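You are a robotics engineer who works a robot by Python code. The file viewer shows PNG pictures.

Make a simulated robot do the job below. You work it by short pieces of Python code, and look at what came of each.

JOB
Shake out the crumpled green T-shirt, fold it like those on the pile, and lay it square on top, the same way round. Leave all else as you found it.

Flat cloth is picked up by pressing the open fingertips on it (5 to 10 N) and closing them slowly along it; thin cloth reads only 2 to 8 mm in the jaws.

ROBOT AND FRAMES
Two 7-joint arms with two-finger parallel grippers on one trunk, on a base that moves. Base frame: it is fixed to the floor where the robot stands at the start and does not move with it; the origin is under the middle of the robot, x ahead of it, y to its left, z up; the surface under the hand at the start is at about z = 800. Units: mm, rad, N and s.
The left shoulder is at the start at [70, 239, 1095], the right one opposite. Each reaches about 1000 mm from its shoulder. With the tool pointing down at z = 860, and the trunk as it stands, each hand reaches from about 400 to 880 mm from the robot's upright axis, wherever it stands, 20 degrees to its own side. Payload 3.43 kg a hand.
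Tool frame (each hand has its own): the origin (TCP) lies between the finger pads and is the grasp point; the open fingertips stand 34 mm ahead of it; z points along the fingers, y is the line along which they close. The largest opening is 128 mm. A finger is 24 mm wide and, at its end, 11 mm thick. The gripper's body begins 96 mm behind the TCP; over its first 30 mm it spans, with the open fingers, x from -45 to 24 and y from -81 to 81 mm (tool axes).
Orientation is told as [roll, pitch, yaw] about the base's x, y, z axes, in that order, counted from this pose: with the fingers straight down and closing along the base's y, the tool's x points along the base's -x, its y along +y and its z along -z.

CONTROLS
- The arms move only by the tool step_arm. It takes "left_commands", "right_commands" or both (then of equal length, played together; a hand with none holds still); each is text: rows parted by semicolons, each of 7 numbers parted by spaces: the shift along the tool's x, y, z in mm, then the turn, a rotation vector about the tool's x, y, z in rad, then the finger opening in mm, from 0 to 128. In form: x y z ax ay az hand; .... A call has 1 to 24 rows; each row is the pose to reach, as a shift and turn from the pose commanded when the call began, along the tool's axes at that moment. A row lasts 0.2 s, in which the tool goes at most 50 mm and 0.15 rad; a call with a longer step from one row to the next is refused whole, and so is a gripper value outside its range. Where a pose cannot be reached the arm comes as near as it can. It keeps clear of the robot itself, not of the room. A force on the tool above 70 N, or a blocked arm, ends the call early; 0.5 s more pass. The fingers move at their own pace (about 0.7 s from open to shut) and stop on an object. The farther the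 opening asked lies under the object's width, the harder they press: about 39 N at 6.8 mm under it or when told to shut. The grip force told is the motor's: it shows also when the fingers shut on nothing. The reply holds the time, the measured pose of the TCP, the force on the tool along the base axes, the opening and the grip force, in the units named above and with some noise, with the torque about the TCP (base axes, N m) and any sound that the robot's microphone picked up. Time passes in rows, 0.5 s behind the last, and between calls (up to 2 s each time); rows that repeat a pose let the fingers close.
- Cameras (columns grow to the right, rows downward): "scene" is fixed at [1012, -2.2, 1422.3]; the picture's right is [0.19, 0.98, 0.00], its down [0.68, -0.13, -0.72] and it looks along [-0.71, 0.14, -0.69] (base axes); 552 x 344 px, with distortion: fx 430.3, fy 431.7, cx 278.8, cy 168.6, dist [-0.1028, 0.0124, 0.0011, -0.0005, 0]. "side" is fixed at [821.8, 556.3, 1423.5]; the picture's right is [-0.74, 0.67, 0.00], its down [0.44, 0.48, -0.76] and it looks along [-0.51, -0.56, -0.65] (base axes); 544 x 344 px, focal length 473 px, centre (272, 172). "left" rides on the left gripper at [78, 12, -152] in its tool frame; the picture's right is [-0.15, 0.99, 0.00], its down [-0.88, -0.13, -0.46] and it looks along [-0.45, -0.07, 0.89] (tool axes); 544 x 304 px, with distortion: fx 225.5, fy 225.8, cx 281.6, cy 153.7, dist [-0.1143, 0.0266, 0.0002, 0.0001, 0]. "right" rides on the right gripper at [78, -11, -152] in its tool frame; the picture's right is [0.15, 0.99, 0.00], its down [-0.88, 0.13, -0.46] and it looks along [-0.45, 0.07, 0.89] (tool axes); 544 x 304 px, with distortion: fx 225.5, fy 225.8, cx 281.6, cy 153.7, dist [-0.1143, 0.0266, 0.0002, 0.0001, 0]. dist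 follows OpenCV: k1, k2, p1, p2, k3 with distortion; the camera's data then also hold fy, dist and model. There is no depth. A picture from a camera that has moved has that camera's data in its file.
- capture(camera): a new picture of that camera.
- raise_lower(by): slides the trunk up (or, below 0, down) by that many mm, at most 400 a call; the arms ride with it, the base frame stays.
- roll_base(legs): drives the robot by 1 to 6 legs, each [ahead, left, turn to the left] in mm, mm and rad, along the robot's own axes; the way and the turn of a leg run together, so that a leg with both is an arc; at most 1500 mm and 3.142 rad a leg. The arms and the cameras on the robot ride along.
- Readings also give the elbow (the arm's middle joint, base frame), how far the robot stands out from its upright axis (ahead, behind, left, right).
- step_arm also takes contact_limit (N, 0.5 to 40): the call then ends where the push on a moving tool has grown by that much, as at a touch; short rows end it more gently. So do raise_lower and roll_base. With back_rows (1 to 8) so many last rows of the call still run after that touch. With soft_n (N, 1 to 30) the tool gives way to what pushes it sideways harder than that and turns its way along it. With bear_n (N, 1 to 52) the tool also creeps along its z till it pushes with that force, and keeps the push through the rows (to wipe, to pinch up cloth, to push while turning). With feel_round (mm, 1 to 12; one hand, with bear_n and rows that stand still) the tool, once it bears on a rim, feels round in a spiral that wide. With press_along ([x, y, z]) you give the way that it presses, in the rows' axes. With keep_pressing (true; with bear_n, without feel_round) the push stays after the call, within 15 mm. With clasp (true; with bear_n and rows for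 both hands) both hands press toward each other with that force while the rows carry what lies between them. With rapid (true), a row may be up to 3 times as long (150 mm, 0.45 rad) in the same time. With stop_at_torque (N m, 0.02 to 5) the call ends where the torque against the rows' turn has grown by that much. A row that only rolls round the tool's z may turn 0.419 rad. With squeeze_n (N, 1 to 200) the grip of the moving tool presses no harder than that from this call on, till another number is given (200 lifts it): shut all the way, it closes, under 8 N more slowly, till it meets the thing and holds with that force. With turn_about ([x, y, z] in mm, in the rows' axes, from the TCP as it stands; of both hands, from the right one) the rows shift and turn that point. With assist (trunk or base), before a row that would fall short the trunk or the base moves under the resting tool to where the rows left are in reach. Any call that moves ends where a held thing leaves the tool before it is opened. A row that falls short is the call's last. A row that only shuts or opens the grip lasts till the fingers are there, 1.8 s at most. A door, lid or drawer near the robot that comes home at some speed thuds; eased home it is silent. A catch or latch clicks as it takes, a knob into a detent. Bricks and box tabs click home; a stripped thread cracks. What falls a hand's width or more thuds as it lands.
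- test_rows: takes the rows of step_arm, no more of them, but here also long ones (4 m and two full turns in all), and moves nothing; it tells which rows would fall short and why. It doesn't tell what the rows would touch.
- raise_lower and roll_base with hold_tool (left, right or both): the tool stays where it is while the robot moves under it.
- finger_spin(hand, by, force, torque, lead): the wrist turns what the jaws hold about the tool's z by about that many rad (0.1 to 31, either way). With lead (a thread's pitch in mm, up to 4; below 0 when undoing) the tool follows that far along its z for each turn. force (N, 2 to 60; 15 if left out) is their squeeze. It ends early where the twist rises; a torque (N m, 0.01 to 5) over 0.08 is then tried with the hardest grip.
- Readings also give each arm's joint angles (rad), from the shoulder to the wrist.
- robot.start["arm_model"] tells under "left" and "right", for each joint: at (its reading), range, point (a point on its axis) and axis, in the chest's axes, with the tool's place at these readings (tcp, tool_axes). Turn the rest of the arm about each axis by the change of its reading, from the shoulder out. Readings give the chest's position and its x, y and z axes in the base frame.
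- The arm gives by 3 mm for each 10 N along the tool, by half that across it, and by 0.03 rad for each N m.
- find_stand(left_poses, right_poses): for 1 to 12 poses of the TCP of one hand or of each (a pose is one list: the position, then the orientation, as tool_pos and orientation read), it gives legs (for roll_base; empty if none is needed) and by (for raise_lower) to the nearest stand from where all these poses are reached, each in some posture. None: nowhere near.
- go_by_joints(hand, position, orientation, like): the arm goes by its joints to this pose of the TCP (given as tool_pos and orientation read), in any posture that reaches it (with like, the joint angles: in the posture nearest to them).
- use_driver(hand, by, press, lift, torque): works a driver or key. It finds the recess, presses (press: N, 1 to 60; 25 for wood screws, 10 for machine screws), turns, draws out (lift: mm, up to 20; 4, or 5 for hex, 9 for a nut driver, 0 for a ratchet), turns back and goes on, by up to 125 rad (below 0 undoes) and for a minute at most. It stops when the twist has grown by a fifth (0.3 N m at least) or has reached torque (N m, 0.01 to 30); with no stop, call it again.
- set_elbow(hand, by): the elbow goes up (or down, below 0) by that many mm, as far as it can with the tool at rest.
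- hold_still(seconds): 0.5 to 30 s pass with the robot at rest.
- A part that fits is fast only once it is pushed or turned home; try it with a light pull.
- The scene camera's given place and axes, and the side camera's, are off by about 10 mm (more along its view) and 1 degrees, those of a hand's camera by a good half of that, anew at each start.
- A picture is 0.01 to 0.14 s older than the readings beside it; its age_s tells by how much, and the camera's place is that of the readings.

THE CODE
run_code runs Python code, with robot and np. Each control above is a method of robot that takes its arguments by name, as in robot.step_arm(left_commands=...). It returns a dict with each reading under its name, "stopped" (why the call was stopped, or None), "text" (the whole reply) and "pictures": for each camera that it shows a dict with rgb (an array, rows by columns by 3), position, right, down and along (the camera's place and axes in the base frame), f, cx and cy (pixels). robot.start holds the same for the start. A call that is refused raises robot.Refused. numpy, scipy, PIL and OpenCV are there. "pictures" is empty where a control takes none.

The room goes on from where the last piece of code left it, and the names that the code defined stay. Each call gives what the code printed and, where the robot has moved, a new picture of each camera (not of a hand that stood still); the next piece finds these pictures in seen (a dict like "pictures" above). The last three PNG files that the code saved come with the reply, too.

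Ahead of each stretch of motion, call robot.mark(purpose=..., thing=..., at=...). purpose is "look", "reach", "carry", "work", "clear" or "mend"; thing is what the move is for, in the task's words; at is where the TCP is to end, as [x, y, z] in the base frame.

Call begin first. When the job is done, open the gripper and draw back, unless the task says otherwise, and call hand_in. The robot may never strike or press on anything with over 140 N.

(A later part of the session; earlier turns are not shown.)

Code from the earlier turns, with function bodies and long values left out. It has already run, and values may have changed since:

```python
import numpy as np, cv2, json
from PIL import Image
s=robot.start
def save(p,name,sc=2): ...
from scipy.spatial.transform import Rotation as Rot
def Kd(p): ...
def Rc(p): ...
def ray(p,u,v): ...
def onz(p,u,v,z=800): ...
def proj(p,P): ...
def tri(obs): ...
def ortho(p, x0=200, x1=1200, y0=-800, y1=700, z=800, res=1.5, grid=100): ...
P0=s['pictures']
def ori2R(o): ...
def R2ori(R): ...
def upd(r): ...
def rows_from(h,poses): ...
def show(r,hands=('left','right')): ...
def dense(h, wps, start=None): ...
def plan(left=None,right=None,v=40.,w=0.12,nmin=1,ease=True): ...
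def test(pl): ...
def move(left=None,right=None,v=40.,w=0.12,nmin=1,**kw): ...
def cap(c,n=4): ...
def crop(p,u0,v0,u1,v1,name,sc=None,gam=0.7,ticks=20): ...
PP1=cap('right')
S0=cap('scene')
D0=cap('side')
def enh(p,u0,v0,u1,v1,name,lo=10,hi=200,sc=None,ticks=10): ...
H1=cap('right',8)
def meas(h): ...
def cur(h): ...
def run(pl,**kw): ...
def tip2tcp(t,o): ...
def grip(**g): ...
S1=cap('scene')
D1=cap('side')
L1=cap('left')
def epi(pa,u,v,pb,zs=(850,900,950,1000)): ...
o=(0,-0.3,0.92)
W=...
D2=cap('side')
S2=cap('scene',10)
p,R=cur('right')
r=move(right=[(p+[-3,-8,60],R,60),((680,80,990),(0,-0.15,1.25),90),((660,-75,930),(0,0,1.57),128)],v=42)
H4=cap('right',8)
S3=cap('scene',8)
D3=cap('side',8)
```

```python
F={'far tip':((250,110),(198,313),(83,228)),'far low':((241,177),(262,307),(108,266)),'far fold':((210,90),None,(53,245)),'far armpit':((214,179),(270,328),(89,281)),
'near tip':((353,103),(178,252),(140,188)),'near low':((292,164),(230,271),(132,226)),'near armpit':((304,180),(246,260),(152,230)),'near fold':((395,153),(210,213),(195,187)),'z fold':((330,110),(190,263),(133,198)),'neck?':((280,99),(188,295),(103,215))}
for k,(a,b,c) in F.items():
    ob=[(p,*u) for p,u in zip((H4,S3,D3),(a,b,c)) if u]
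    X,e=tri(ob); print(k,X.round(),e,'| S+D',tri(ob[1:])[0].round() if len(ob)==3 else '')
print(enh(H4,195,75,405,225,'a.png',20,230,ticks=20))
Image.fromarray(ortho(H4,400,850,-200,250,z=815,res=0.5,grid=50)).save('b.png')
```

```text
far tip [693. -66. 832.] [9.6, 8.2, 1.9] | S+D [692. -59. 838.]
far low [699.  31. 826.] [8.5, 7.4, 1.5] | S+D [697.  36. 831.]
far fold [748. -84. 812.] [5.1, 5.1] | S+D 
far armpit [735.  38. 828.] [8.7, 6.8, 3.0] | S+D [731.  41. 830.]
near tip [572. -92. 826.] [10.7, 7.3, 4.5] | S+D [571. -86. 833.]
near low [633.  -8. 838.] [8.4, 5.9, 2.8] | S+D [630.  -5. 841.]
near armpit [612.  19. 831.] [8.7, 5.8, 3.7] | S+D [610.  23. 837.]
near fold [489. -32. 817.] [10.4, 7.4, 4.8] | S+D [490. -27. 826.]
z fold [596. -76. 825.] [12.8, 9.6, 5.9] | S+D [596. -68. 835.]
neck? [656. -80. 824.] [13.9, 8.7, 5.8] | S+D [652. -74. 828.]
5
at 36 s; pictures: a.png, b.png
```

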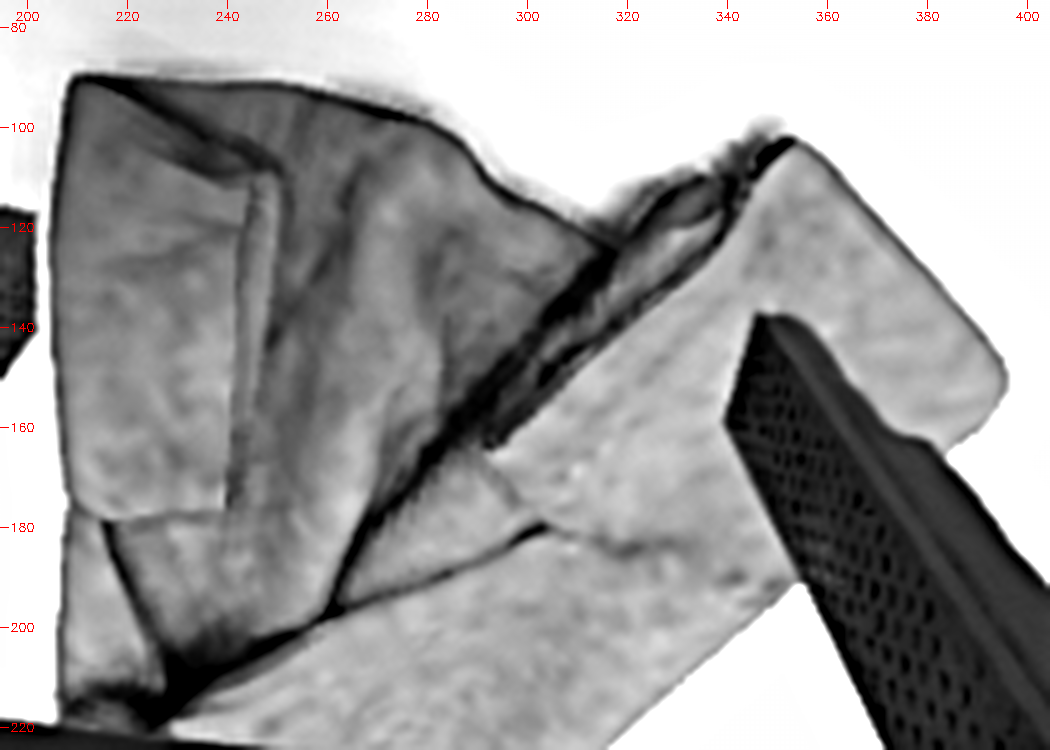

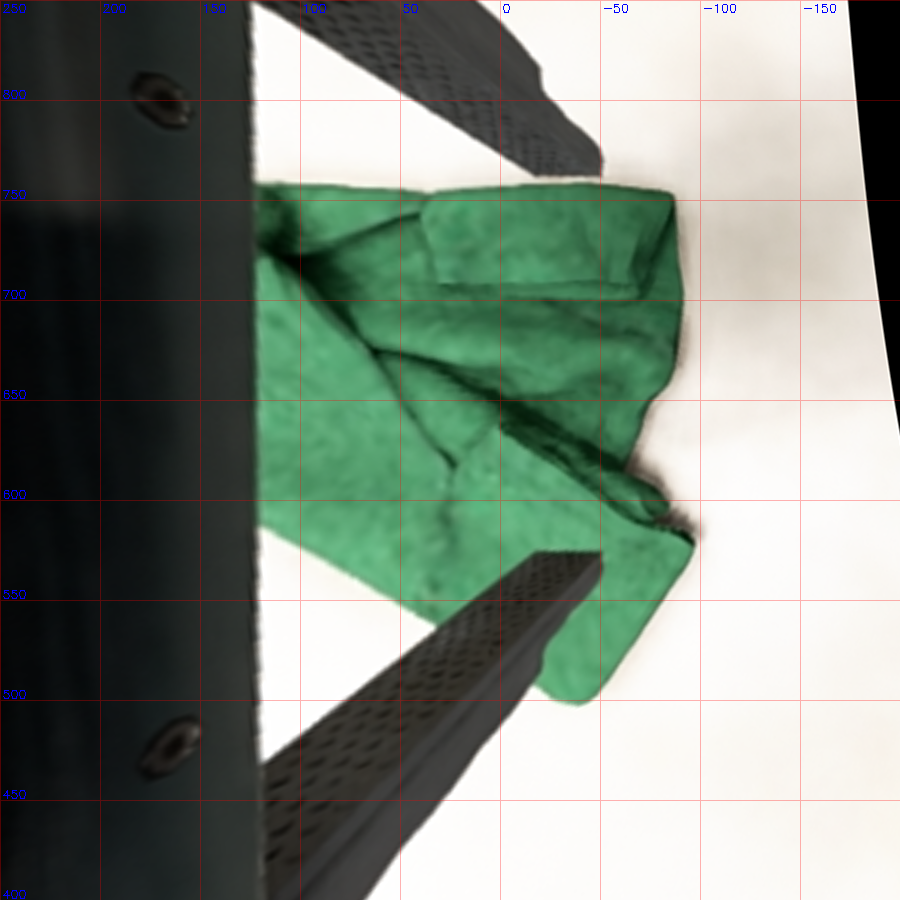

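```python
def fingerpts(p,R,w,half=12):
    out=[]
    for sg in(-1,1):
        for yy in (w/2,w/2+11):
            for xx in(-half,half): out.append(p+R@np.array([xx,sg*yy,34]))
    return np.array(out)
def overlay(pic,P,box,sc=8,gam=0.7):
    u0,v0,u1,v1=box
    im=((pic['rgb'][v0:v1,u0:u1]/255.)**gam*255).astype(np.uint8)
    im=cv2.resize(im,None,fx=sc,fy=sc,interpolation=cv2.INTER_CUBIC)
    for u,v in proj(pic,P): cv2.circle(im,(int((u-u0+.5)*sc),int((v-v0+.5)*sc)),2,(255,0,0),-1)
    for u in range(int(np.ceil(u0/10)*10),u1,10):
        c=int((u-u0+0.5)*sc); cv2.line(im,(c,0),(c,6),(0,0,255),1); cv2.putText(im,str(u),(c-12,18),0,0.4,(0,0,255),1)
    for v in range(int(np.ceil(v0/10)*10),v1,10):
        c=int((v-v0+0.5)*sc); cv2.line(im,(0,c),(6,c),(0,0,255),1); cv2.putText(im,str(v),(8,c+4),0,0.4,(0,0,255),1)
    return im
def tile(ims,ncol,name):
    h=max(i.shape[0] for i in ims); w=max(i.shape[1] for i in ims); nr=int(np.ceil(len(ims)/ncol))
    o=np.zeros((nr*(h+4),ncol*(w+4),3),np.uint8)
    for k,i in enumerate(ims): o[(k//ncol)*(h+4):(k//ncol)*(h+4)+i.shape[0],(k%ncol)*(w+4):(k%ncol)*(w+4)+i.shape[1]]=i
    Image.fromarray(o).save(name)
def tipcrops(pic,p,R,w,s=25,sc=8):
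    P=fingerpts(p,R,w); out=[]
    for k in(0,1):
        c=proj(pic,P[4*k:4*k+4]).mean(0).round().astype(int); H,Wd=pic['rgb'].shape[:2]
        u0=int(np.clip(c[0]-s,0,Wd-2*s)); v0=int(np.clip(c[1]-s,0,H-2*s))
        out.append(overlay(pic,P,(u0,v0,u0+2*s,v0+2*s),sc))
    return out
L4=cap('left',6)
pR4,RR4=meas('right'); pL4,RL4=meas('left')
tile(tipcrops(H4,pR4,RR4,128,sc=9)+tipcrops(L4,pL4,RL4,128,sc=9),2,'a.png')
print(proj(H4,fingerpts(pR4,RR4,128)).round(1).tolist()); print(proj(L4,fingerpts(pL4,RL4,128)).round(1).tolist())
pR0,RR0=np.array(s['right_tool_pos']),ori2R(s['right_orientation']); pL0,RL0=np.array(s['left_tool_pos']),ori2R(s['left_orientation'])
tile(tipcrops(P0['scene'],pR0,RR0,128,15,12)+tipcrops(S0,pL0,RL0,128,15,12)+tipcrops(S3,pR4,RR4,128,15,12),3,'b.png')
tile(tipcrops(P0['side'],pR0,RR0,128,15,9)+tipcrops(D0,pL0,RL0,128,15,9)+tipcrops(D3,pR4,RR4,128,15,9)+tipcrops(D3,pL4,RL4,128,15,9),4,'c.png')
```

```text
[[209.9, 139.2], [210.2, 114.1], [198.1, 137.7], [197.8, 112.5], [345.6, 157.4], [352.7, 134.2], [356.5, 158.9], [364.1, 136.0]]
[[217.2, 159.7], [210.0, 136.5], [206.3, 161.2], [198.6, 138.2], [353.9, 141.4], [353.6, 116.2], [365.8, 139.8], [366.2, 114.6]]
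at 36 s; pictures: a.png, b.png, c.png
```

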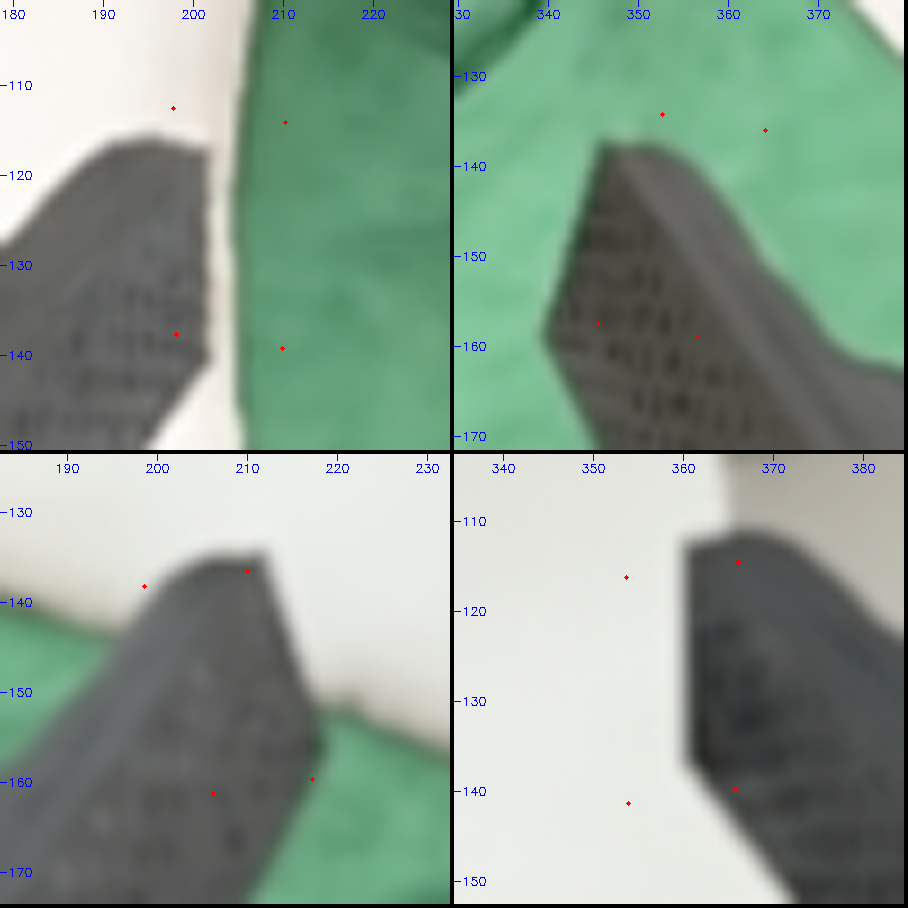

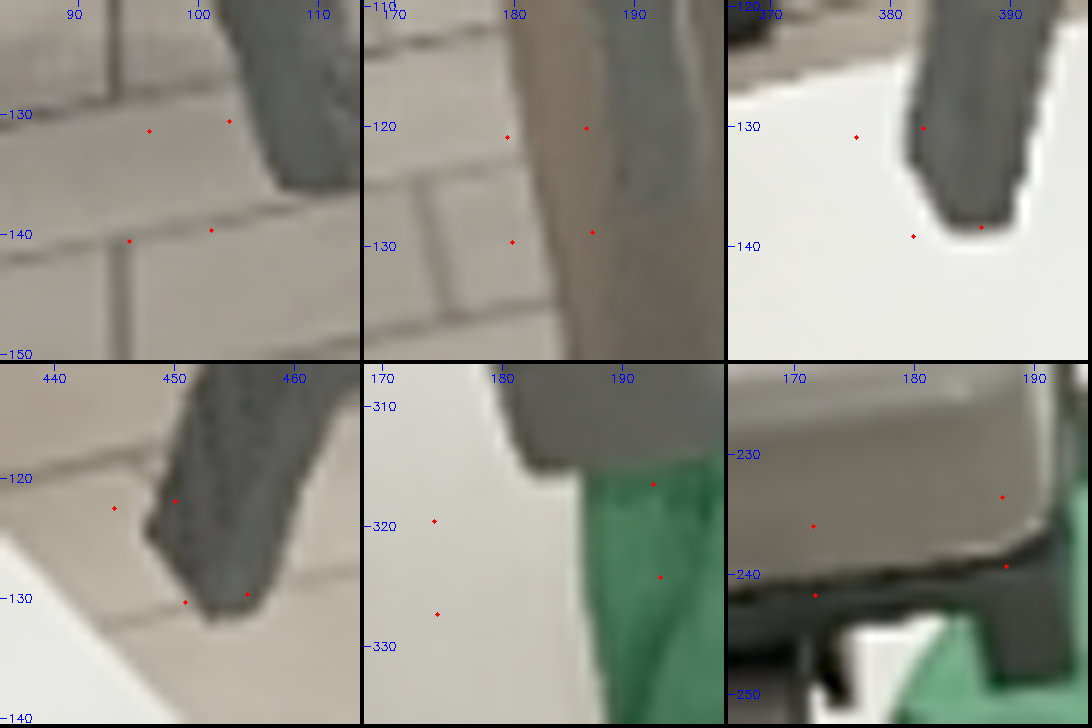

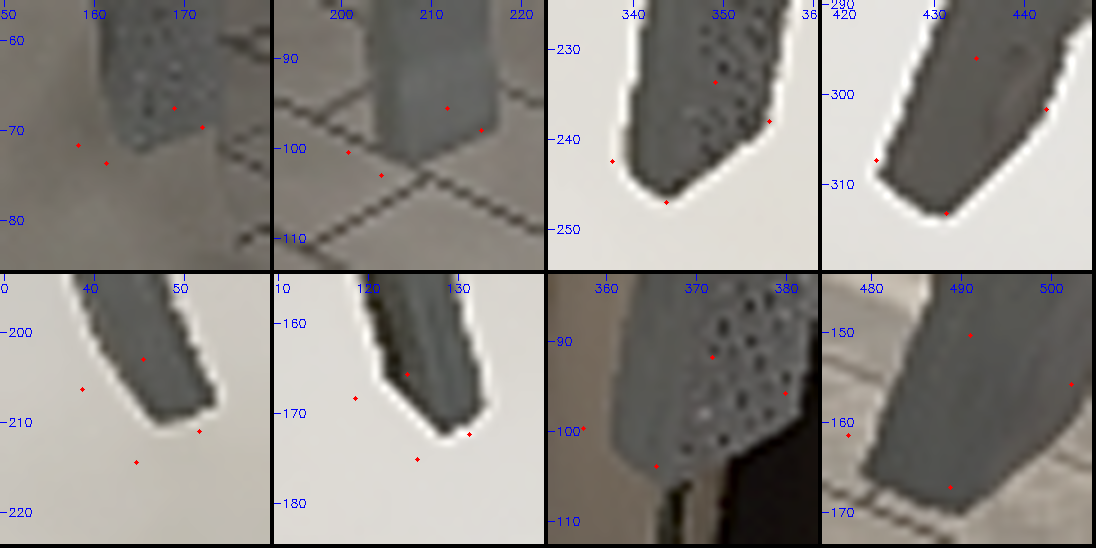

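```python
from scipy.optimize import least_squares
# nominal mounts from the start readings
MOUNT={}
for h in('left','right'):
    p_=np.array(s[h+'_tool_pos']);R_=ori2R(s[h+'_orientation']);c=P0[h]
    U,_,Vt=np.linalg.svd(R_.T@Rc(c).T)
    MOUNT[h]=(R_.T@(np.array(c['position'])-p_),U@Vt); print(h,MOUNT[h][0].round(1))
def toolpose(pic,h):
    R=Rc(pic).T@MOUNT[h][1].T; return np.array(pic['position'])-R@MOUNT[h][0],R
def corr(pic,x):
    R=Rc(pic).T; q=dict(pic); q['position']=np.array(pic['position'])+R@x[:3]
    Rn=R@Rot.from_rotvec(x[3:]).as_matrix(); q['right'],q['down'],q['along']=Rn.T; return q
pR4,RR4=toolpose(H4,'right'); pL4,RL4=toolpose(L4,'left'); print(pR4,pL4)
CI={'scene':0,'side':1,'left':2,'right':3}
T=lambda p,R,x,y:p+R@np.array([x,y,34.])
o_=73.5
KN=[('right',H4,T(pR4,RR4,-11.3,-64),(201.8,140.5),.7),('right',H4,T(pR4,RR4,11.3,-64),(201.8,117.2),.7),('right',H4,T(pR4,RR4,-11.3,64),(339.3,159),.7),('right',H4,T(pR4,RR4,11.3,64),(345.7,137.2),.7),
('left',L4,T(pL4,RL4,-11.3,-64),(218.6,156),.7),('left',L4,T(pL4,RL4,11.3,-64),(212,134.3),.7),('left',L4,T(pL4,RL4,-11.3,64),(360,137),.7),('left',L4,T(pL4,RL4,11.3,64),(360,112.3),.7),
('scene',S0,T(pR0,RR0,-11.3,-69),(110,136.5),1),('scene',S0,T(pR0,RR0,-11.3,69),(192.5,127.5),2),('scene',S0,T(pL0,RL0,-11.3,-69),(387.3,138.8),1),('scene',S0,T(pL0,RL0,-11.3,69),(455.2,131.6),1),('scene',S0,T(pR4,RR4,11.3,-o_),(182,315.7),1.2),
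('side',D0,T(pR0,RR0,-11.3,-64),(164.8,72.5),1),('side',D0,T(pR0,RR0,-11.3,o_),(207.8,101.8),1),('side',D0,T(pL0,RL0,-11.3,-64),(343.8,246.6),1),('side',D0,T(pL0,RL0,-11.3,o_),(431.3,313.5),1),('side',D0,T(pL0,RL0,-11.3,64),(423.8,309),1),
('side',D0,T(pR4,RR4,-11.3,-o_),(47.3,210.3),1),('side',D0,T(pR4,RR4,-11.3,64),(128.5,172.3),1),('side',D0,T(pL4,RL4,-11.3,-64),(366.5,105.7),1),('side',D0,T(pL4,RL4,-11.3,64),(479,165.5),1)]
FREE=[]
for k in ['far tip','far low','far fold','far armpit','near tip','near low','near armpit']:
    FREE.append([(c,p,u) for c,p,u in zip(('right','scene','side'),(H4,S3,D3),F[k]) if u])
for a,b,c in [((263,257),(148,234),(307,109)),((287,288),(122,262),(251,122)),((327,264),(151,277),(258,173))]:
    FREE.append([('scene',S0,a),('side',D0,b),('right',H1,c)])
FREE.append([('scene',S0,(426.3,114.8)),('side',D0,(530,306))])
# table edge samples (bright/dark transitions) for front edge
def edgepts(pic,A,B,n=12,span=7):
    g=cv2.GaussianBlur(pic['rgb'].astype(float).mean(2),(0,0),0.7); out=[]
    for t in np.linspace(0,1,n):
        X=np.array(A)*(1-t)+np.array(B)*t; uv=proj(pic,[X,X+(np.array(B)-A)*1e-3]); d=uv[1]-uv[0]; nn=np.array([-d[1],d[0]])/np.linalg.norm(d)
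        ts=np.arange(-span,span,0.25); q=uv[0]+ts[:,None]*nn
        if q.min()<1 or q[:,0].max()>g.shape[1]-2 or q[:,1].max()>g.shape[0]-2: continue
        from scipy.ndimage import map_coordinates
        pr=map_coordinates(g,[q[:,1],q[:,0]],order=1); gr=np.abs(np.gradient(pr)); i=gr.argmax()
        if gr[i]>3 and max(pr[0],pr[-1])>170: out.append(tuple(q[i]))
    return out
FL=np.array([255,511,800.]);FR=np.array([412,-672,800.]);BL=FL+700*np.array([.9913,.1316,0]);BR=FR+700*np.array([.9913,.1316,0])
ED=[]
for c,pic in [('scene',S1),('side',D1),('right',P0['right']),('left',P0['left']),('left',L4),('right',PP1),('right',H4),('right',H1)]:
    for e,(A,B) in enumerate([(FL,FR),(FL,BL),(FR,BR),(BL,BR)]):
        E=edgepts(pic,A*.97+B*.03,B*.97+A*.03,16,10)
        ED+=[(c,pic,e,u) for u in E]
print(len(ED))
X0=[tri([(p,*u) for c,p,u in f])[0] for f in FREE]
def res(x,det=False):
    cx=x[:24].reshape(4,6); r=[]; cache={}
    def C(c,p):
        if id(p) not in cache: cache[id(p)]=corr(p,cx[CI[c]])
        return cache[id(p)]
    for i in range(4):
        k=1 if i<2 else .6
        r+=list(cx[i,:3]/(k*np.array([8,8,15])))+list(cx[i,3:]/(k*0.015))
    n0=len(r)
    for c,p,X,u,sg in KN: r+=list((proj(C(c,p),X)[0]-u)/sg)
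    n1=len(r)
    for j,f in enumerate(FREE):
        for c,p,u in f: r+=list((proj(C(c,p),x[30+3*j:33+3*j])[0]-u)/1.3)
    n2=len(r)
    x0,y0,th,wd,dp,zt=x[24:30]; ux=np.array([np.cos(th),np.sin(th)]); wy=np.array([-np.sin(th),np.cos(th)])
    r.append((zt-800)/2)
    for c,p,e,u in ED:
        X=onz(C(c,p),*u,zt)[:2]-[x0,y0]; r.append([X@ux,X@wy,X@wy+wd,X@ux-dp][e]/4)
    r=np.array(r)
    if det: return r[:n0],r[n0:n1],r[n1:n2],r[n2:]
    return r
x0=np.r_[np.zeros(24),255,511,0.132,1195,700,800,np.ravel(X0)]
sol=least_squares(res,x0,loss='soft_l1',x_scale=np.r_[np.tile([1,1,1,.002,.002,.002],4),1,1,.002,1,1,1,np.ones(3*len(X0))],max_nfev=40)
CX=sol.x[:24].reshape(4,6); print(CX.round(3)); print(sol.x[24:30].round(3)); print(sol.x[30:].reshape(-1,3).round())
for a in res(sol.x,True): print(np.round(a,1).tolist())
```

```text
left [  77.9   11.4 -151.6]
right [  77.4  -11.6 -151.4]
[662.53531819 -73.64967209 934.71784417] [ 451.66167005  371.75357357 1189.76002604]
code20:33: RuntimeWarning: invalid value encountered in divide
  X=np.array(A)*(1-t)+np.array(B)*t; uv=proj(pic,[X,X+(np.array(B)-A)*1e-3]); d=uv[1]-uv[0]; nn=np.array([-d[1],d[0]])/np.linalg.norm(d)
127
[[-3.0120e+00  1.8890e+00 -2.1167e+01 -1.0000e-03 -9.0000e-03 -1.4000e-02]
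 [ 2.5340e+00 -5.9990e+00 -4.5400e-01 -8.0000e-03 -7.0000e-03 -7.0000e-03]
 [-3.2870e+00 -1.7570e+00  5.2660e+00 -1.4000e-02 -5.0000e-03  7.0000e-03]
 [ 4.4770e+00 -2.0310e+00 -5.9000e-02 -3.0000e-03  1.4000e-02 -1.0000e-03]]
[2.49396e+02 5.10041e+02 1.47000e-01 1.19219e+03 6.91468e+02 7.99973e+02]
[[ 693.  -72.  822.]
 [ 698.   27.  818.]
 [ 746.  -86.  806.]
 [ 735.   35.  819.]
 [ 571. -100.  819.]
 [ 632.  -13.  831.]
 [ 610.   14.  825.]
 [ 626.   40.  850.]
 [ 688.   67.  852.]
 [ 673.  134.  873.]
 [ 249.  510.  801.]]
[-0.4, 0.2, -1.4, -0.1, -0.6, -0.9, 0.3, -0.7, -0.0, -0.5, -0.4, -0.5, -0.7, -0.4, 0.6, -1.6, -0.6, 0.8, 0.9, -0.4, -0.0, -0.3, 1.5, -0.2]
[-0.1, 0.5, -0.2, -0.2, 0.1, -0.2, 0.4, -0.4, 0.8, 0.9, -0.1, -0.1, -0.3, -0.5, -0.4, -0.2, -0.4, 0.1, -0.4, -0.1, 0.7, 0.4, -0.3, -0.1, 0.2, -0.1, -0.6, -0.3, -1.3, -0.2, 0.9, 1.2, -0.9, 0.7, -0.1, 0.1, 0.2, 0.1, -1.3, -0.2, 1.5, -0.2, -0.2, -0.8]
[-0.3, 0.2, -0.3, 0.3, 0.7, -0.3, -0.5, 0.0, -0.0, 0.4, 0.8, -0.4, -0.2, -0.1, 0.3, -0.0, -0.1, -0.3, 0.5, 0.2, 0.1, -0.5, 0.4, 0.0, 0.2, -0.0, -0.5, 0.3, -0.1, -0.5, 1.0, -0.1, -0.1, -0.4, -0.1, -0.1, -0.0, -0.4, -0.1, 0.2, -0.4, -0.2, 0.7, -0.1, -0.7, -0.1, -0.8, -1.0, -0.1, 1.1, -0.2, 0.1, 0.0, 0.2, 0.1, -0.1, 0.0, 0.1, -0.1, -0.3, -0.1, 0.2]
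[-0.0, -0.1, -0.2, -0.1, 0.0, 0.1, -0.2, -0.1, 0.0, -0.3, -0.2, 0.0, 0.0, 0.1, 0.1, -0.1, 0.1, 0.2, 0.1, 0.1, -0.1, -0.1, 0.1, 0.0, -0.1, 0.0, 0.0, 0.0, 0.3, 0.5, -0.2, 0.0, -0.1, -0.2, -0.1, -0.4, -0.4, -0.3, -0.2, -0.2, -0.2, 0.0, -0.1, -0.2, -0.0, -0.0, -0.4, -0.2, -0.2, 0.1, 0.2, 0.2, 0.7, 0.2, 0.1, 0.1, -0.0, -0.1, 0.3, 0.4, 0.1, -0.1, 0.1, 0.1, -6.9, -0.9, -0.1, -0.1, -0.0, 0.1, 0.2, 0.0, 0.1, 0.1, 0.2, 0.0, -0.1, 0.2, 0.1, -0.1, 0.1, -4.1, -5.0, -0.7, 0.4, 0.7, 1.0, 0.8, 0.8, 0.3, -0.0, 0.0, -0.3, -4.7, -0.2, -0.1, -0.3, -0.2, -0.2, -0.2, 3.0, 0.4, 0.0, 0.5, 0.4, 0.9, 0.1, 0.3, -8.2, -8.5, -8.8, -9.2, 1.1, -0.4, 0.0, 0.1, 0.5, 0.3, 0.4, 0.5, 0.2, 0.2, 0.3, 0.7, 0.4, 0.4, 0.3, 0.3]
at 36 s; pictures: none, as the robot has not moved
```

```python
cap_raw=cap
def cap(c,n=4): return corr(cap_raw(c,n),CX[CI[c]])
def cc(p,c): return corr(p,CX[CI[c]])
PP1c=cc(PP1,'right'); L1c=cc(L1,'left')
for nm,a,b in [('near/fold corner',(203,105),(58,234)),('near/collar corner',(334,101),(101,221)),('text end',(234,122),(71,237))]:
    print(nm,tri([(PP1c,*a),(L1c,*b)]))
oR=(0,0.15,np.pi); oL=(0,-0.15,-0.61)
gR=tip2tcp((713,-22,812),oR); gL=tip2tcp((572,-62,814),oL)
pl=plan(left=[((500,120,1030),(0,-0.1,-0.35),120),(gL+[-5,3,55],oL,110)],right=[((705,-45,925),(0,0.08,2.4),128),(gR+[0,0,55],oR,124)],v=42,w=0.13)
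test(pl)
```

```text
near/fold corner (array([ 815.3982519 , -474.18051409,  853.00994167]), [1.7, 1.7])
near/collar corner (array([ 778.06181117, -271.79516548,  849.53226838]), [1.7, 1.7])
text end (array([ 832.00629743, -423.46738183,  858.70174313]), [1.1, 1.1])
14 rows: every row is in reach
at 36 s; pictures: scene, side
```

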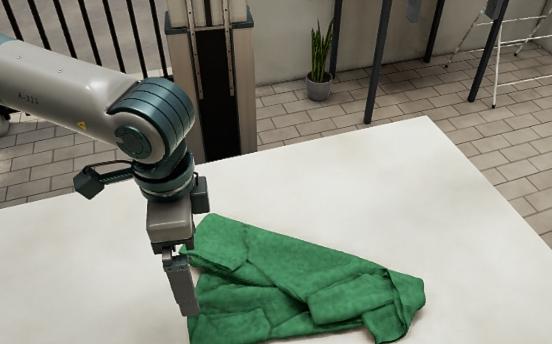

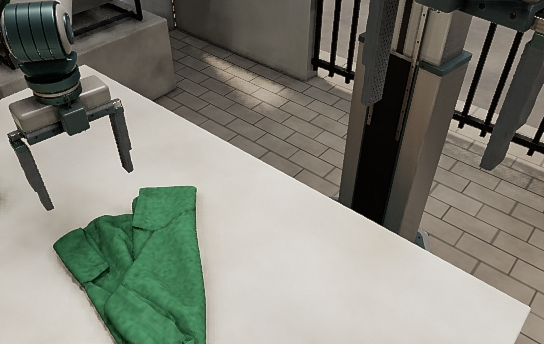

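```python
oR=(0,0.0,np.pi); oL=(0,-0.18,-0.61)
gR=tip2tcp((713,-22,812),oR); gL=tip2tcp((572,-62,814),oL)
pl=plan(left=[((490,130,1030),(0,-0.1,-0.35),120),(gL+[-8,5,50],oL,110)],right=[((705,-45,920),(0,0,2.4),128),(gR+[0,0,50],oR,124)],v=42,w=0.13)
robot.mark(purpose="reach",thing="both sleeve ends of the green T-shirt",at=[float(x) for x in gL])
r=run(pl); show(r)
H5=cap('right');L5=cap('left')
KP=np.array([[693,-72,822],[698,27,818],[746,-86,806],[735,35,819],[571,-100,819],[632,-13,831],[610,14,825]])
Image.fromarray(overlay(H5,np.r_[KP,fingerpts(gR,ori2R(oR),124)],(150,0,420,230),4)).save('a.png')
Image.fromarray(overlay(L5,np.r_[KP,fingerpts(gL,ori2R(oL),110)],(150,0,420,230),4)).save('b.png')
```

```text
t 40.1 stopped None
  left [557.0, -58.5, 895.4] [0.01, -0.181, -0.61] F [0.7, 0.4, -0.3] w 109.9 g 0.0 elb [455.8, 298.1, 1141.7]
  right [714.0, -23.3, 897.0] [0.002, 0.006, -3.138] F [-0.4, -0.8, -0.1] w 124.1 g 0.1 elb [485.6, -264.7, 1217.3]
  > left joints allow a turn about the tool's z of: [4.189, -2.793]
  > right joints allow a turn about the tool's z of: [5.236, -0.698]
at 40 s; pictures: scene, right, left, side, a.png, b.png
```

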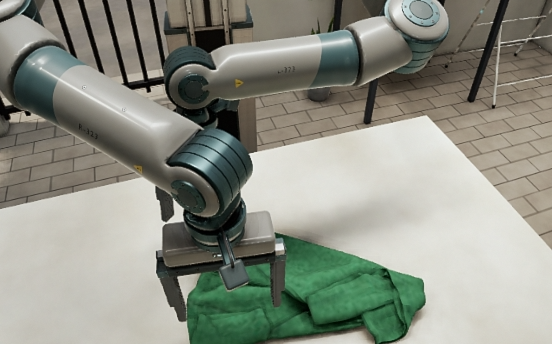

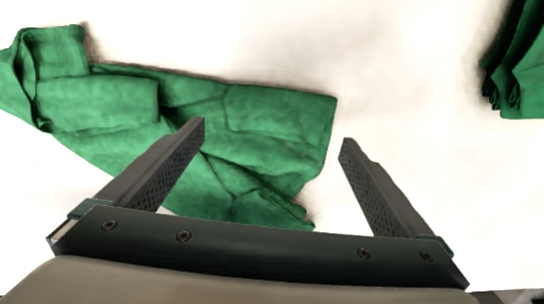

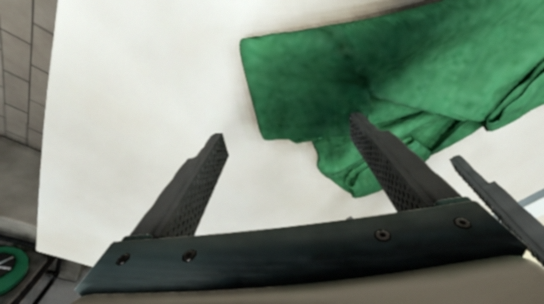

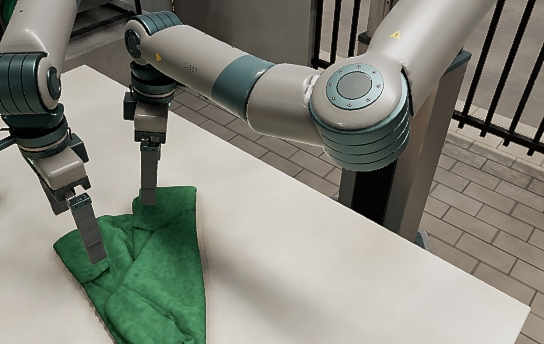

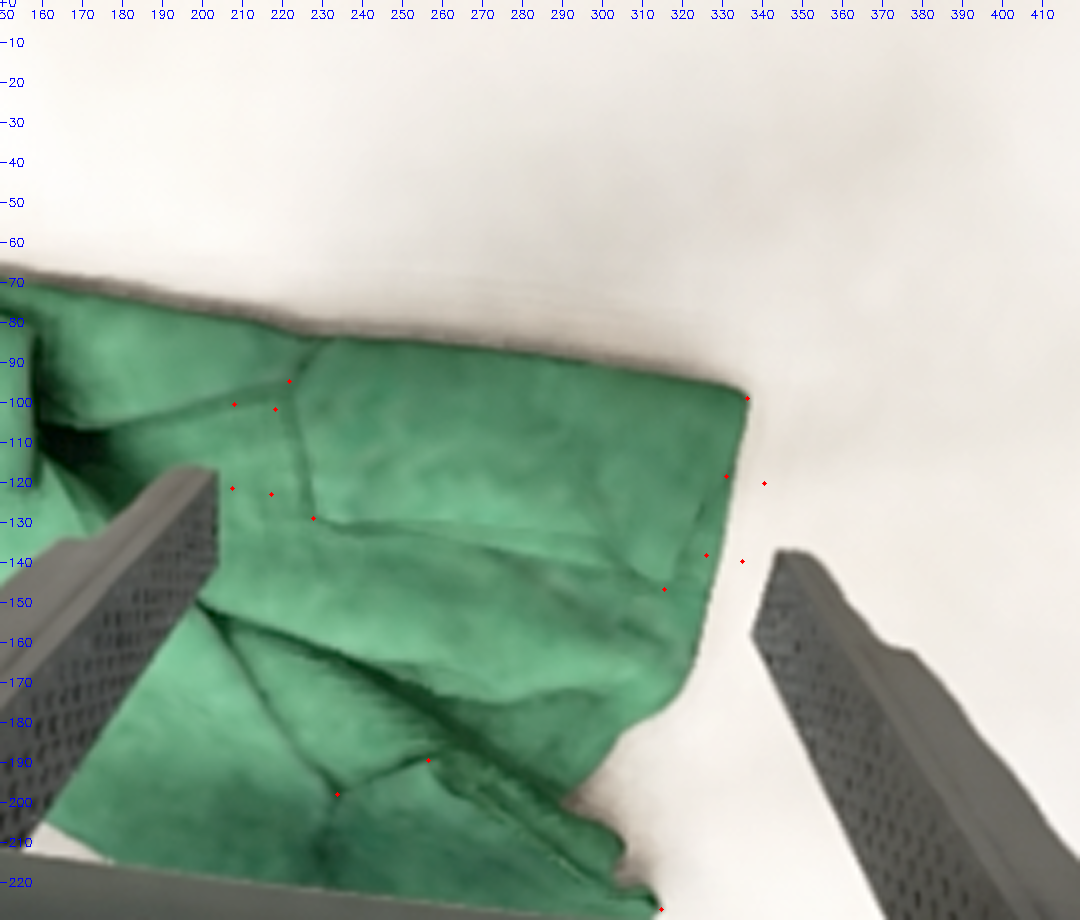

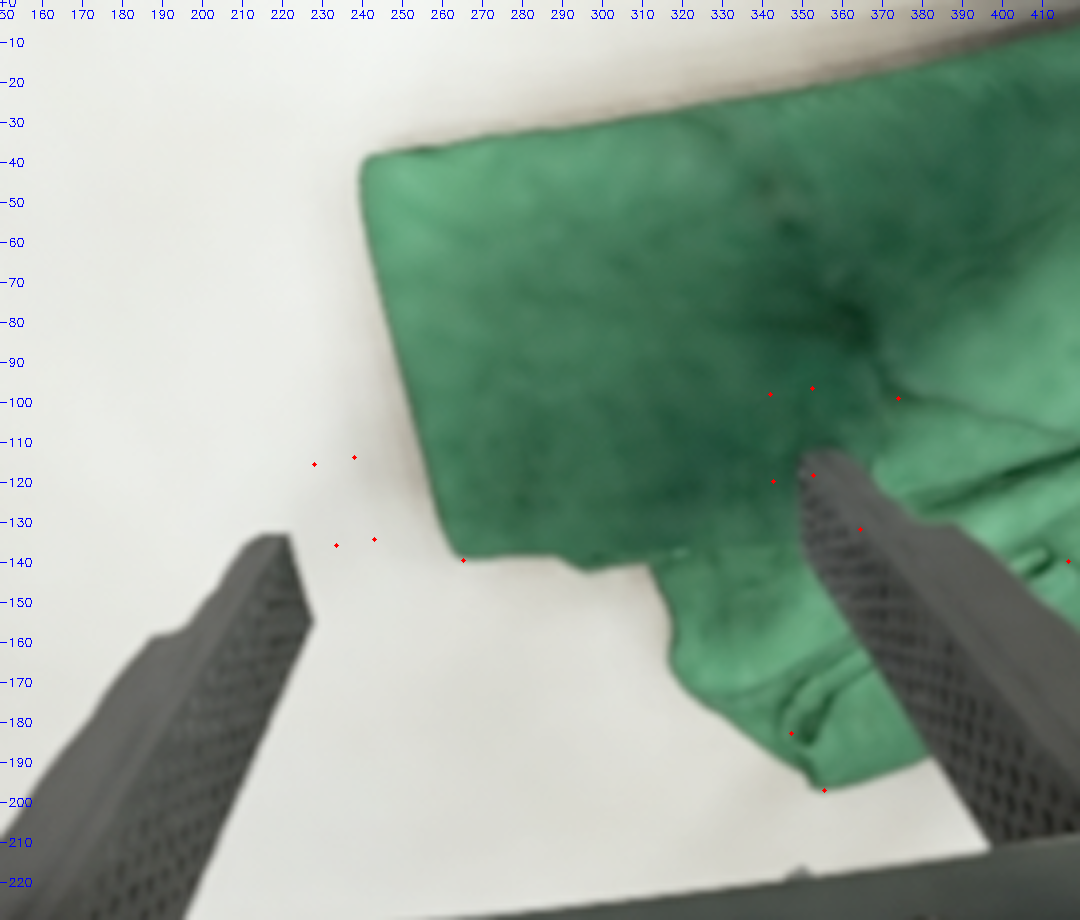

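```python
oL=(0.1,-0.18,-0.61); gL=tip2tcp((565,-72,815),oL); gR=tip2tcp((711,-22,811),oR)
r=run(plan(left=[(gL,oL,80)],right=[(gR,oR,120)],v=18)); show(r)
robot.mark(purpose="work",thing="sleeves of the green T-shirt (turn outward)",at=[545,-55,890])
pl={'left':[(gL,ori2R(oL),g) for g in np.linspace(68,0,7)]+[(gL,ori2R(oL),0)]*2,'right':[(gR,ori2R(oR),g) for g in np.linspace(102,0,7)]+[(gR,ori2R(oR),0)]*2}
r=run(pl); show(r)
r=move(left=[(gL+[-25,12,45],oL,0)],right=[(gR+[22,0,35],oR,0)],v=25)
H6=cap('right');L6=cap('left');D6=cap('side')
crop(H6,150,20,420,230,'a.png');crop(L6,150,0,440,230,'b.png');crop(D6,30,130,230,344,'c.png')
```

```text
t 41.5 stopped None
  left [557.2, -71.1, 849.5] [0.101, -0.177, -0.614] F [0.3, 0.0, -0.3] w 80.2 g 0.1 elb [447.8, 266.6, 1124.4]
  right [711.8, -21.5, 846.4] [0.002, 0.004, -3.138] F [-0.5, 0.7, -1.0] w 120.2 g 0.1 elb [476.1, -249.5, 1188.1]
  > left joints allow a turn about the tool's z of: [4.189, -2.793]
  > right joints allow a turn about the tool's z of: [5.411, -0.698]
t 55.1 stopped None
  left [557.2, -70.8, 849.7] [0.102, -0.177, -0.611] F [0.6, 0.4, -1.4] w 2.2 g 17.5 elb [447.8, 266.6, 1124.4]
  right [712.2, -21.5, 846.2] [0.002, 0.004, -3.138] F [0.1, 0.2, 0.6] w 3.7 g 39.0 elb [479.6, -245.8, 1189.2]
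  > left joints allow a turn about the tool's z of: [4.189, -2.793]
  > right joints allow a turn about the tool's z of: [5.411, -0.698]
t 56.5 stopped None
  left [531.2, -60.6, 892.5] [0.101, -0.18, -0.611] F [0.1, 0.0, 0.0] w 2.2 g 17.7 elb [458.2, 280.8, 1138.4]
  right [733.4, -19.5, 882.3] [-0.001, 0.001, -3.138] F [0.4, 0.5, 0.4] w 3.5 g 39.0 elb [481.6, -238.2, 1210.6]
  > left joints allow a turn about the tool's z of: [4.363, -2.793]
  > right joints allow a turn about the tool's z of: [5.411, -0.524]
at 56 s; pictures: scene, right, left, side, a.png, b.png, c.png
```

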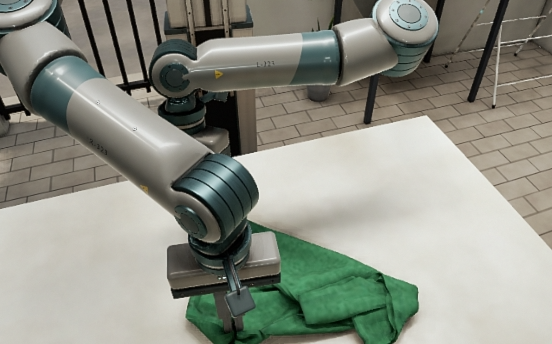

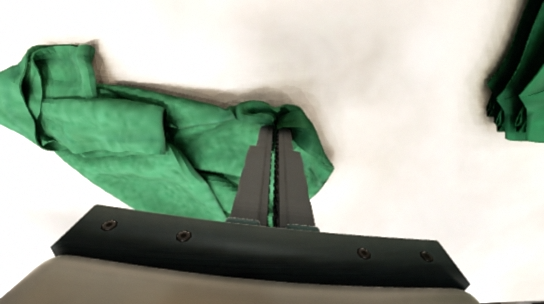

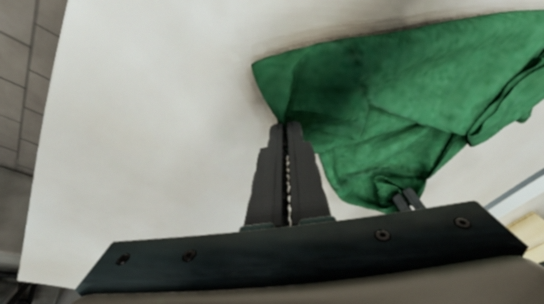

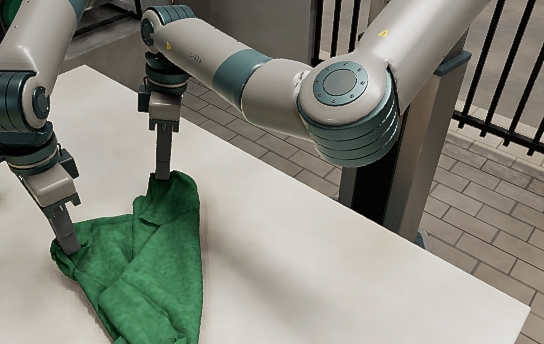

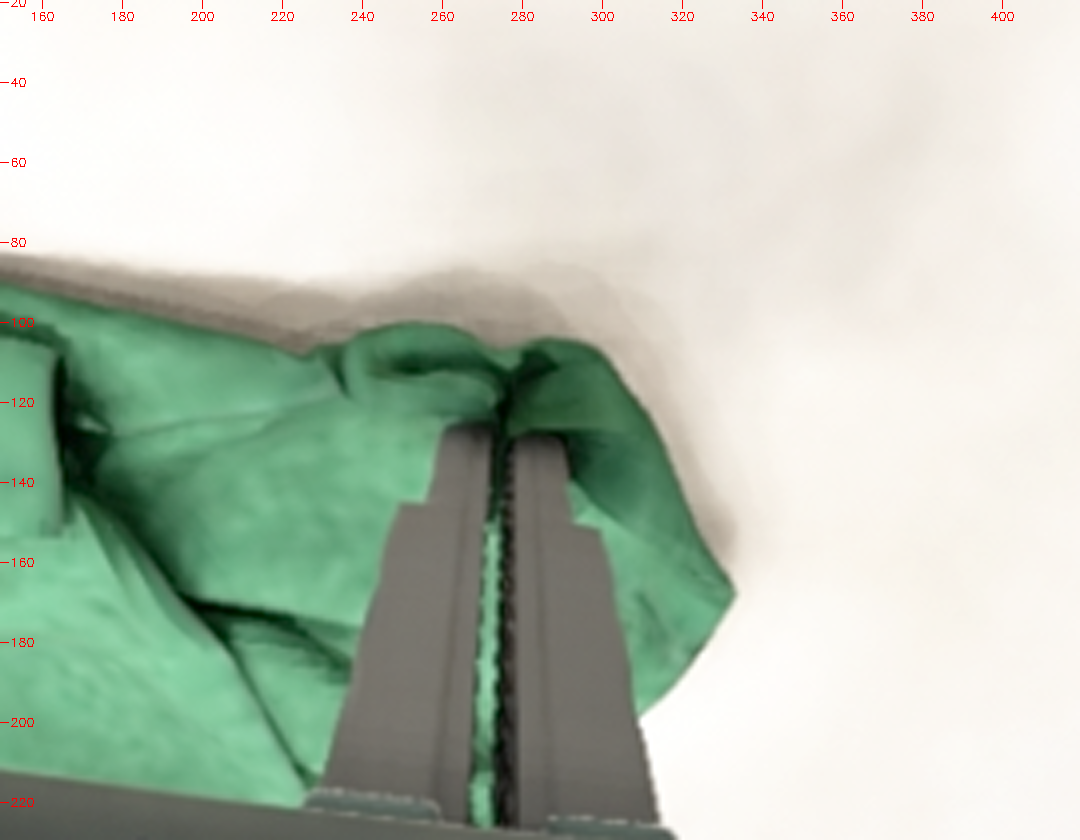

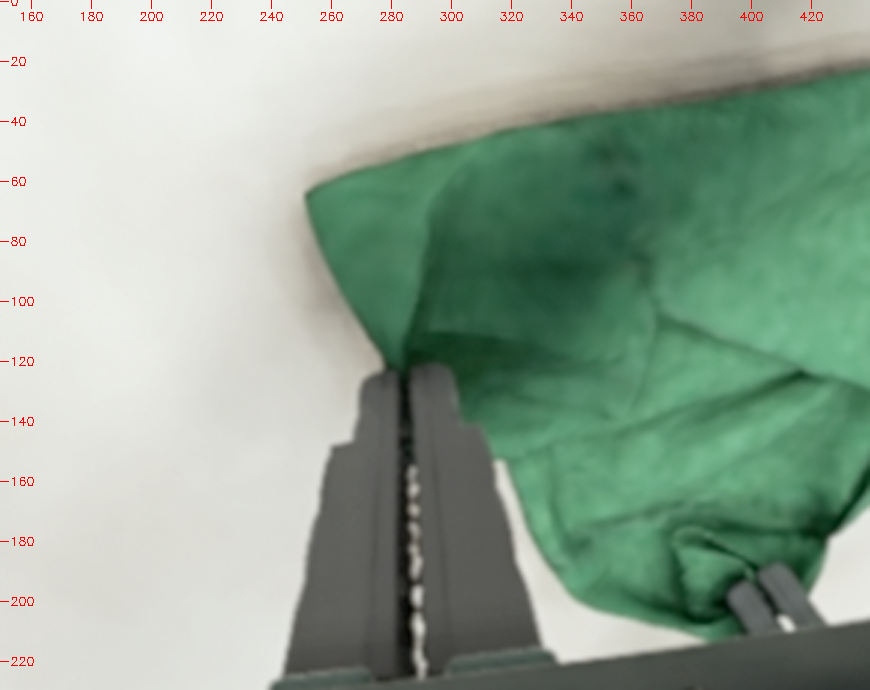

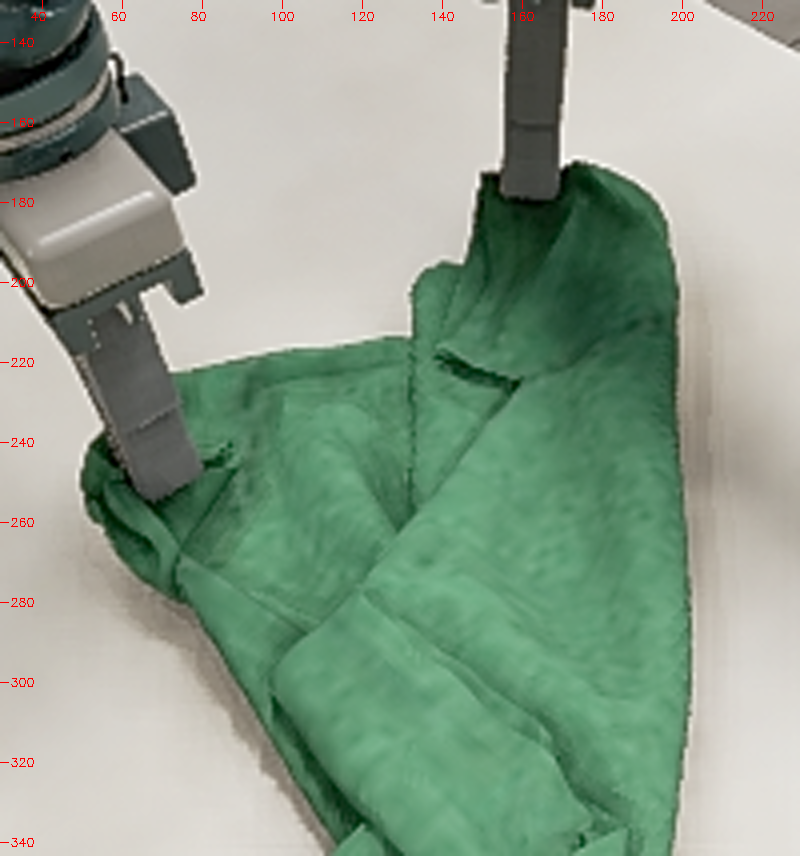

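```python
oL2=(0,0.1,-0.45); oR2=(0,0.25,np.pi-0.3)
pl=plan(left=[(tip2tcp((480,-20,915),oL),(0.05,-0.05,-0.5),0),(tip2tcp((400,45,865),oL2),oL2,0)],right=[(tip2tcp((765,-55,885),oR),(0,0.12,np.pi-0.15),0),(tip2tcp((805,-105,850),oR2),oR2,0)],v=30)
test(pl)
robot.mark(purpose="work",thing="sleeves of the green T-shirt (spread)",at=[400,45,900])
r=run(pl); show(r)
S6=cap('scene');D6=cap('side');H6=cap('right');L6=cap('left')
crop(S6,140,130,440,344,'a.png');crop(D6,10,130,290,344,'c.png')
```

```text
8 rows: every row is in reach
t 58.6 stopped None
  left [400.0, 45.0, 899.8] [0.003, 0.099, -0.449] F [1.8, -0.2, -0.1] w 2.2 g 17.5 elb [421.9, 369.1, 1115.6]
  right [798.0, -101.7, 883.2] [-0.007, 0.251, 2.843] F [-1.0, 0.9, 0.0] w 3.5 g 38.5 elb [486.2, -287.4, 1219.4]
  > left joints allow a turn about the tool's z of: [4.363, -1.92]
  > right joints allow a turn about the tool's z of: [5.236, -0.873]
at 60 s; pictures: scene, right, left, side, a.png, c.png
```

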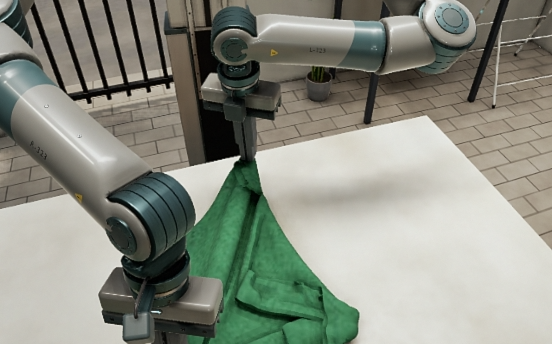

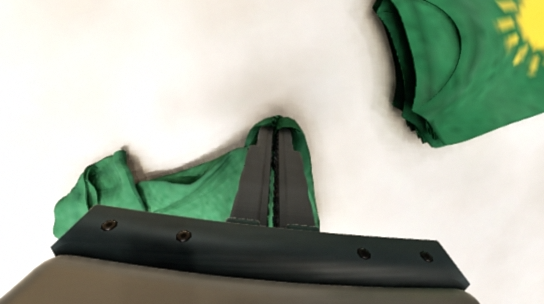

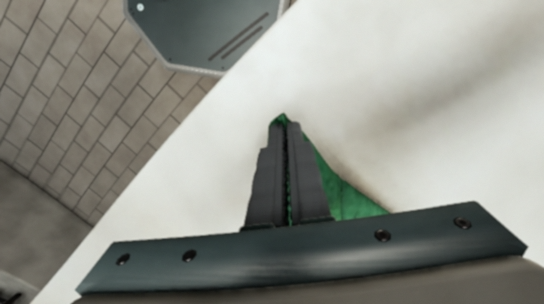

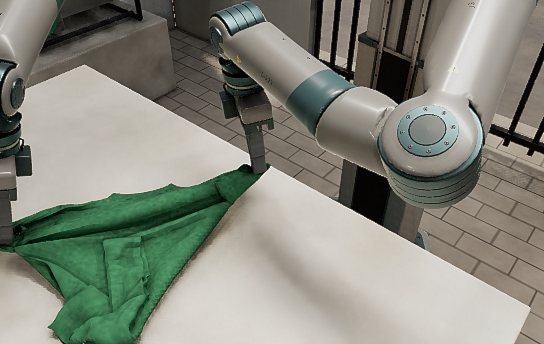

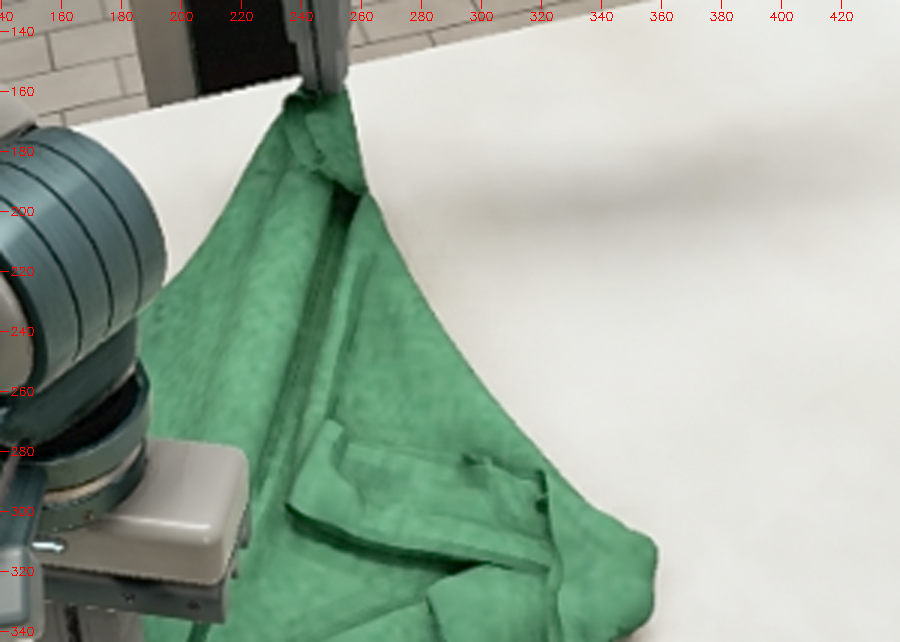

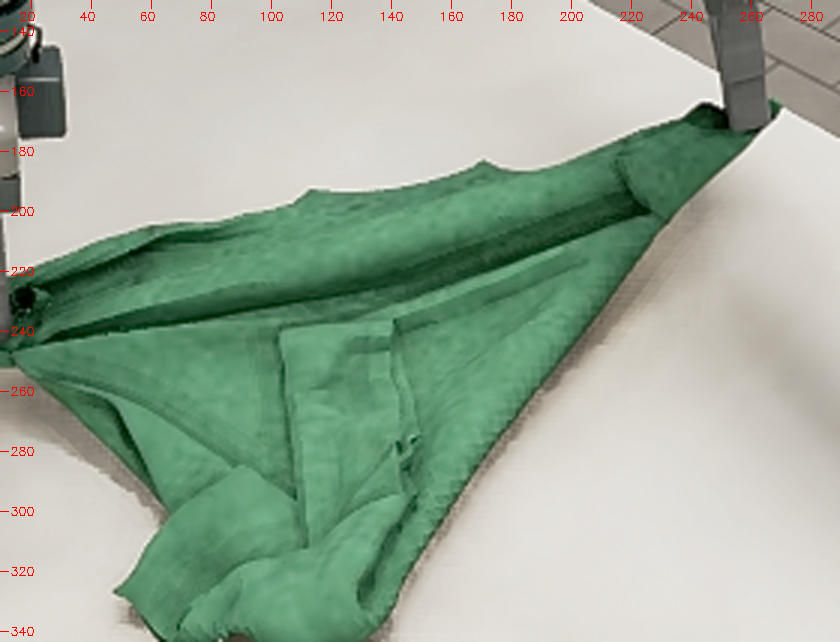

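```python
print(onz(D6,113,193,808),onz(D6,171,184,808))
tL=np.array([414,68,812.]);tR=np.array([806,-78,812.])
r=run(plan(left=[(tip2tcp(tL,oL2),oL2,0)],right=[(tip2tcp(tR,oR2),oR2,0)],v=20)); show(r)
robot.mark(purpose="clear",thing="sleeves of the green T-shirt",at=[430,50,930])
pl={'left':[(tip2tcp(tL+[0,0,dz],oL2),ori2R(oL2),g) for dz,g in((1,25),(3,45),(8,45))],'right':[(tip2tcp(tR+[0,0,dz],oR2),ori2R(oR2),g) for dz,g in((1,30),(3,60),(8,60))]}
r=run(pl)
oL3=(0,0,-0.36); oR3=(0,0.1,np.pi-0.36)
robot.mark(purpose="reach",thing="shoulders of the green T-shirt",at=[470,5,930])
r=move(left=[(tip2tcp(tL+[3,-3,50],oL2),oL2,55),(tip2tcp((470,5,900),oL3),oL3,70)],right=[(tip2tcp(tR+[-3,0,50],oR2),oR2,60),(tip2tcp((730,-95,900),oR3),oR3,70)],v=30)
S7=cap('scene');D7=cap('side');H7=cap('right');L7=cap('left')
Image.fromarray(ortho(D7,300,900,-250,300,z=808,res=0.7,grid=50)).save('a.png')
Image.fromarray(np.hstack([ortho(H7,600,900,-200,100,z=808,res=0.55,grid=50),ortho(L7,330,630,-120,180,z=808,res=0.55,grid=50)])).save('b.png')
```

```text
[ 610.13756594 -133.97319548  808.        ] [513.631863   -82.62544285 808.        ]
t 61.0 stopped None
  left [413.8, 67.4, 845.8] [0.003, 0.101, -0.449] F [0.4, -0.7, 1.1] w 2.2 g 17.0 elb [402.8, 393.7, 1102.0]
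  right [798.3, -75.3, 843.4] [-0.005, 0.252, 2.843] F [-0.8, -0.6, 0.2] w 3.5 g 39.3 elb [477.1, -244.5, 1190.6]
  > left joints allow a turn about the tool's z of: [4.363, -2.094]
  > right joints allow a turn about the tool's z of: [5.236, -0.873]
t 64.5 stopped None
  left [471.1, 4.0, 933.5] [0.002, 0.0, -0.365] F [0.0, -0.3, -0.1] w 70.0 g 0.1 elb [445.5, 339.2, 1141.0]
  right [726.4, -91.5, 936.1] [-0.003, 0.101, 2.783] F [-0.1, -0.2, 0.4] w 70.1 g 0.1 elb [483.0, -336.0, 1248.8]
  > left joints allow a turn about the tool's z of: [4.363, -1.92]
  > right joints allow a turn about the tool's z of: [5.585, -1.047]
at 65 s; pictures: scene, right, left, side, a.png, b.png
```

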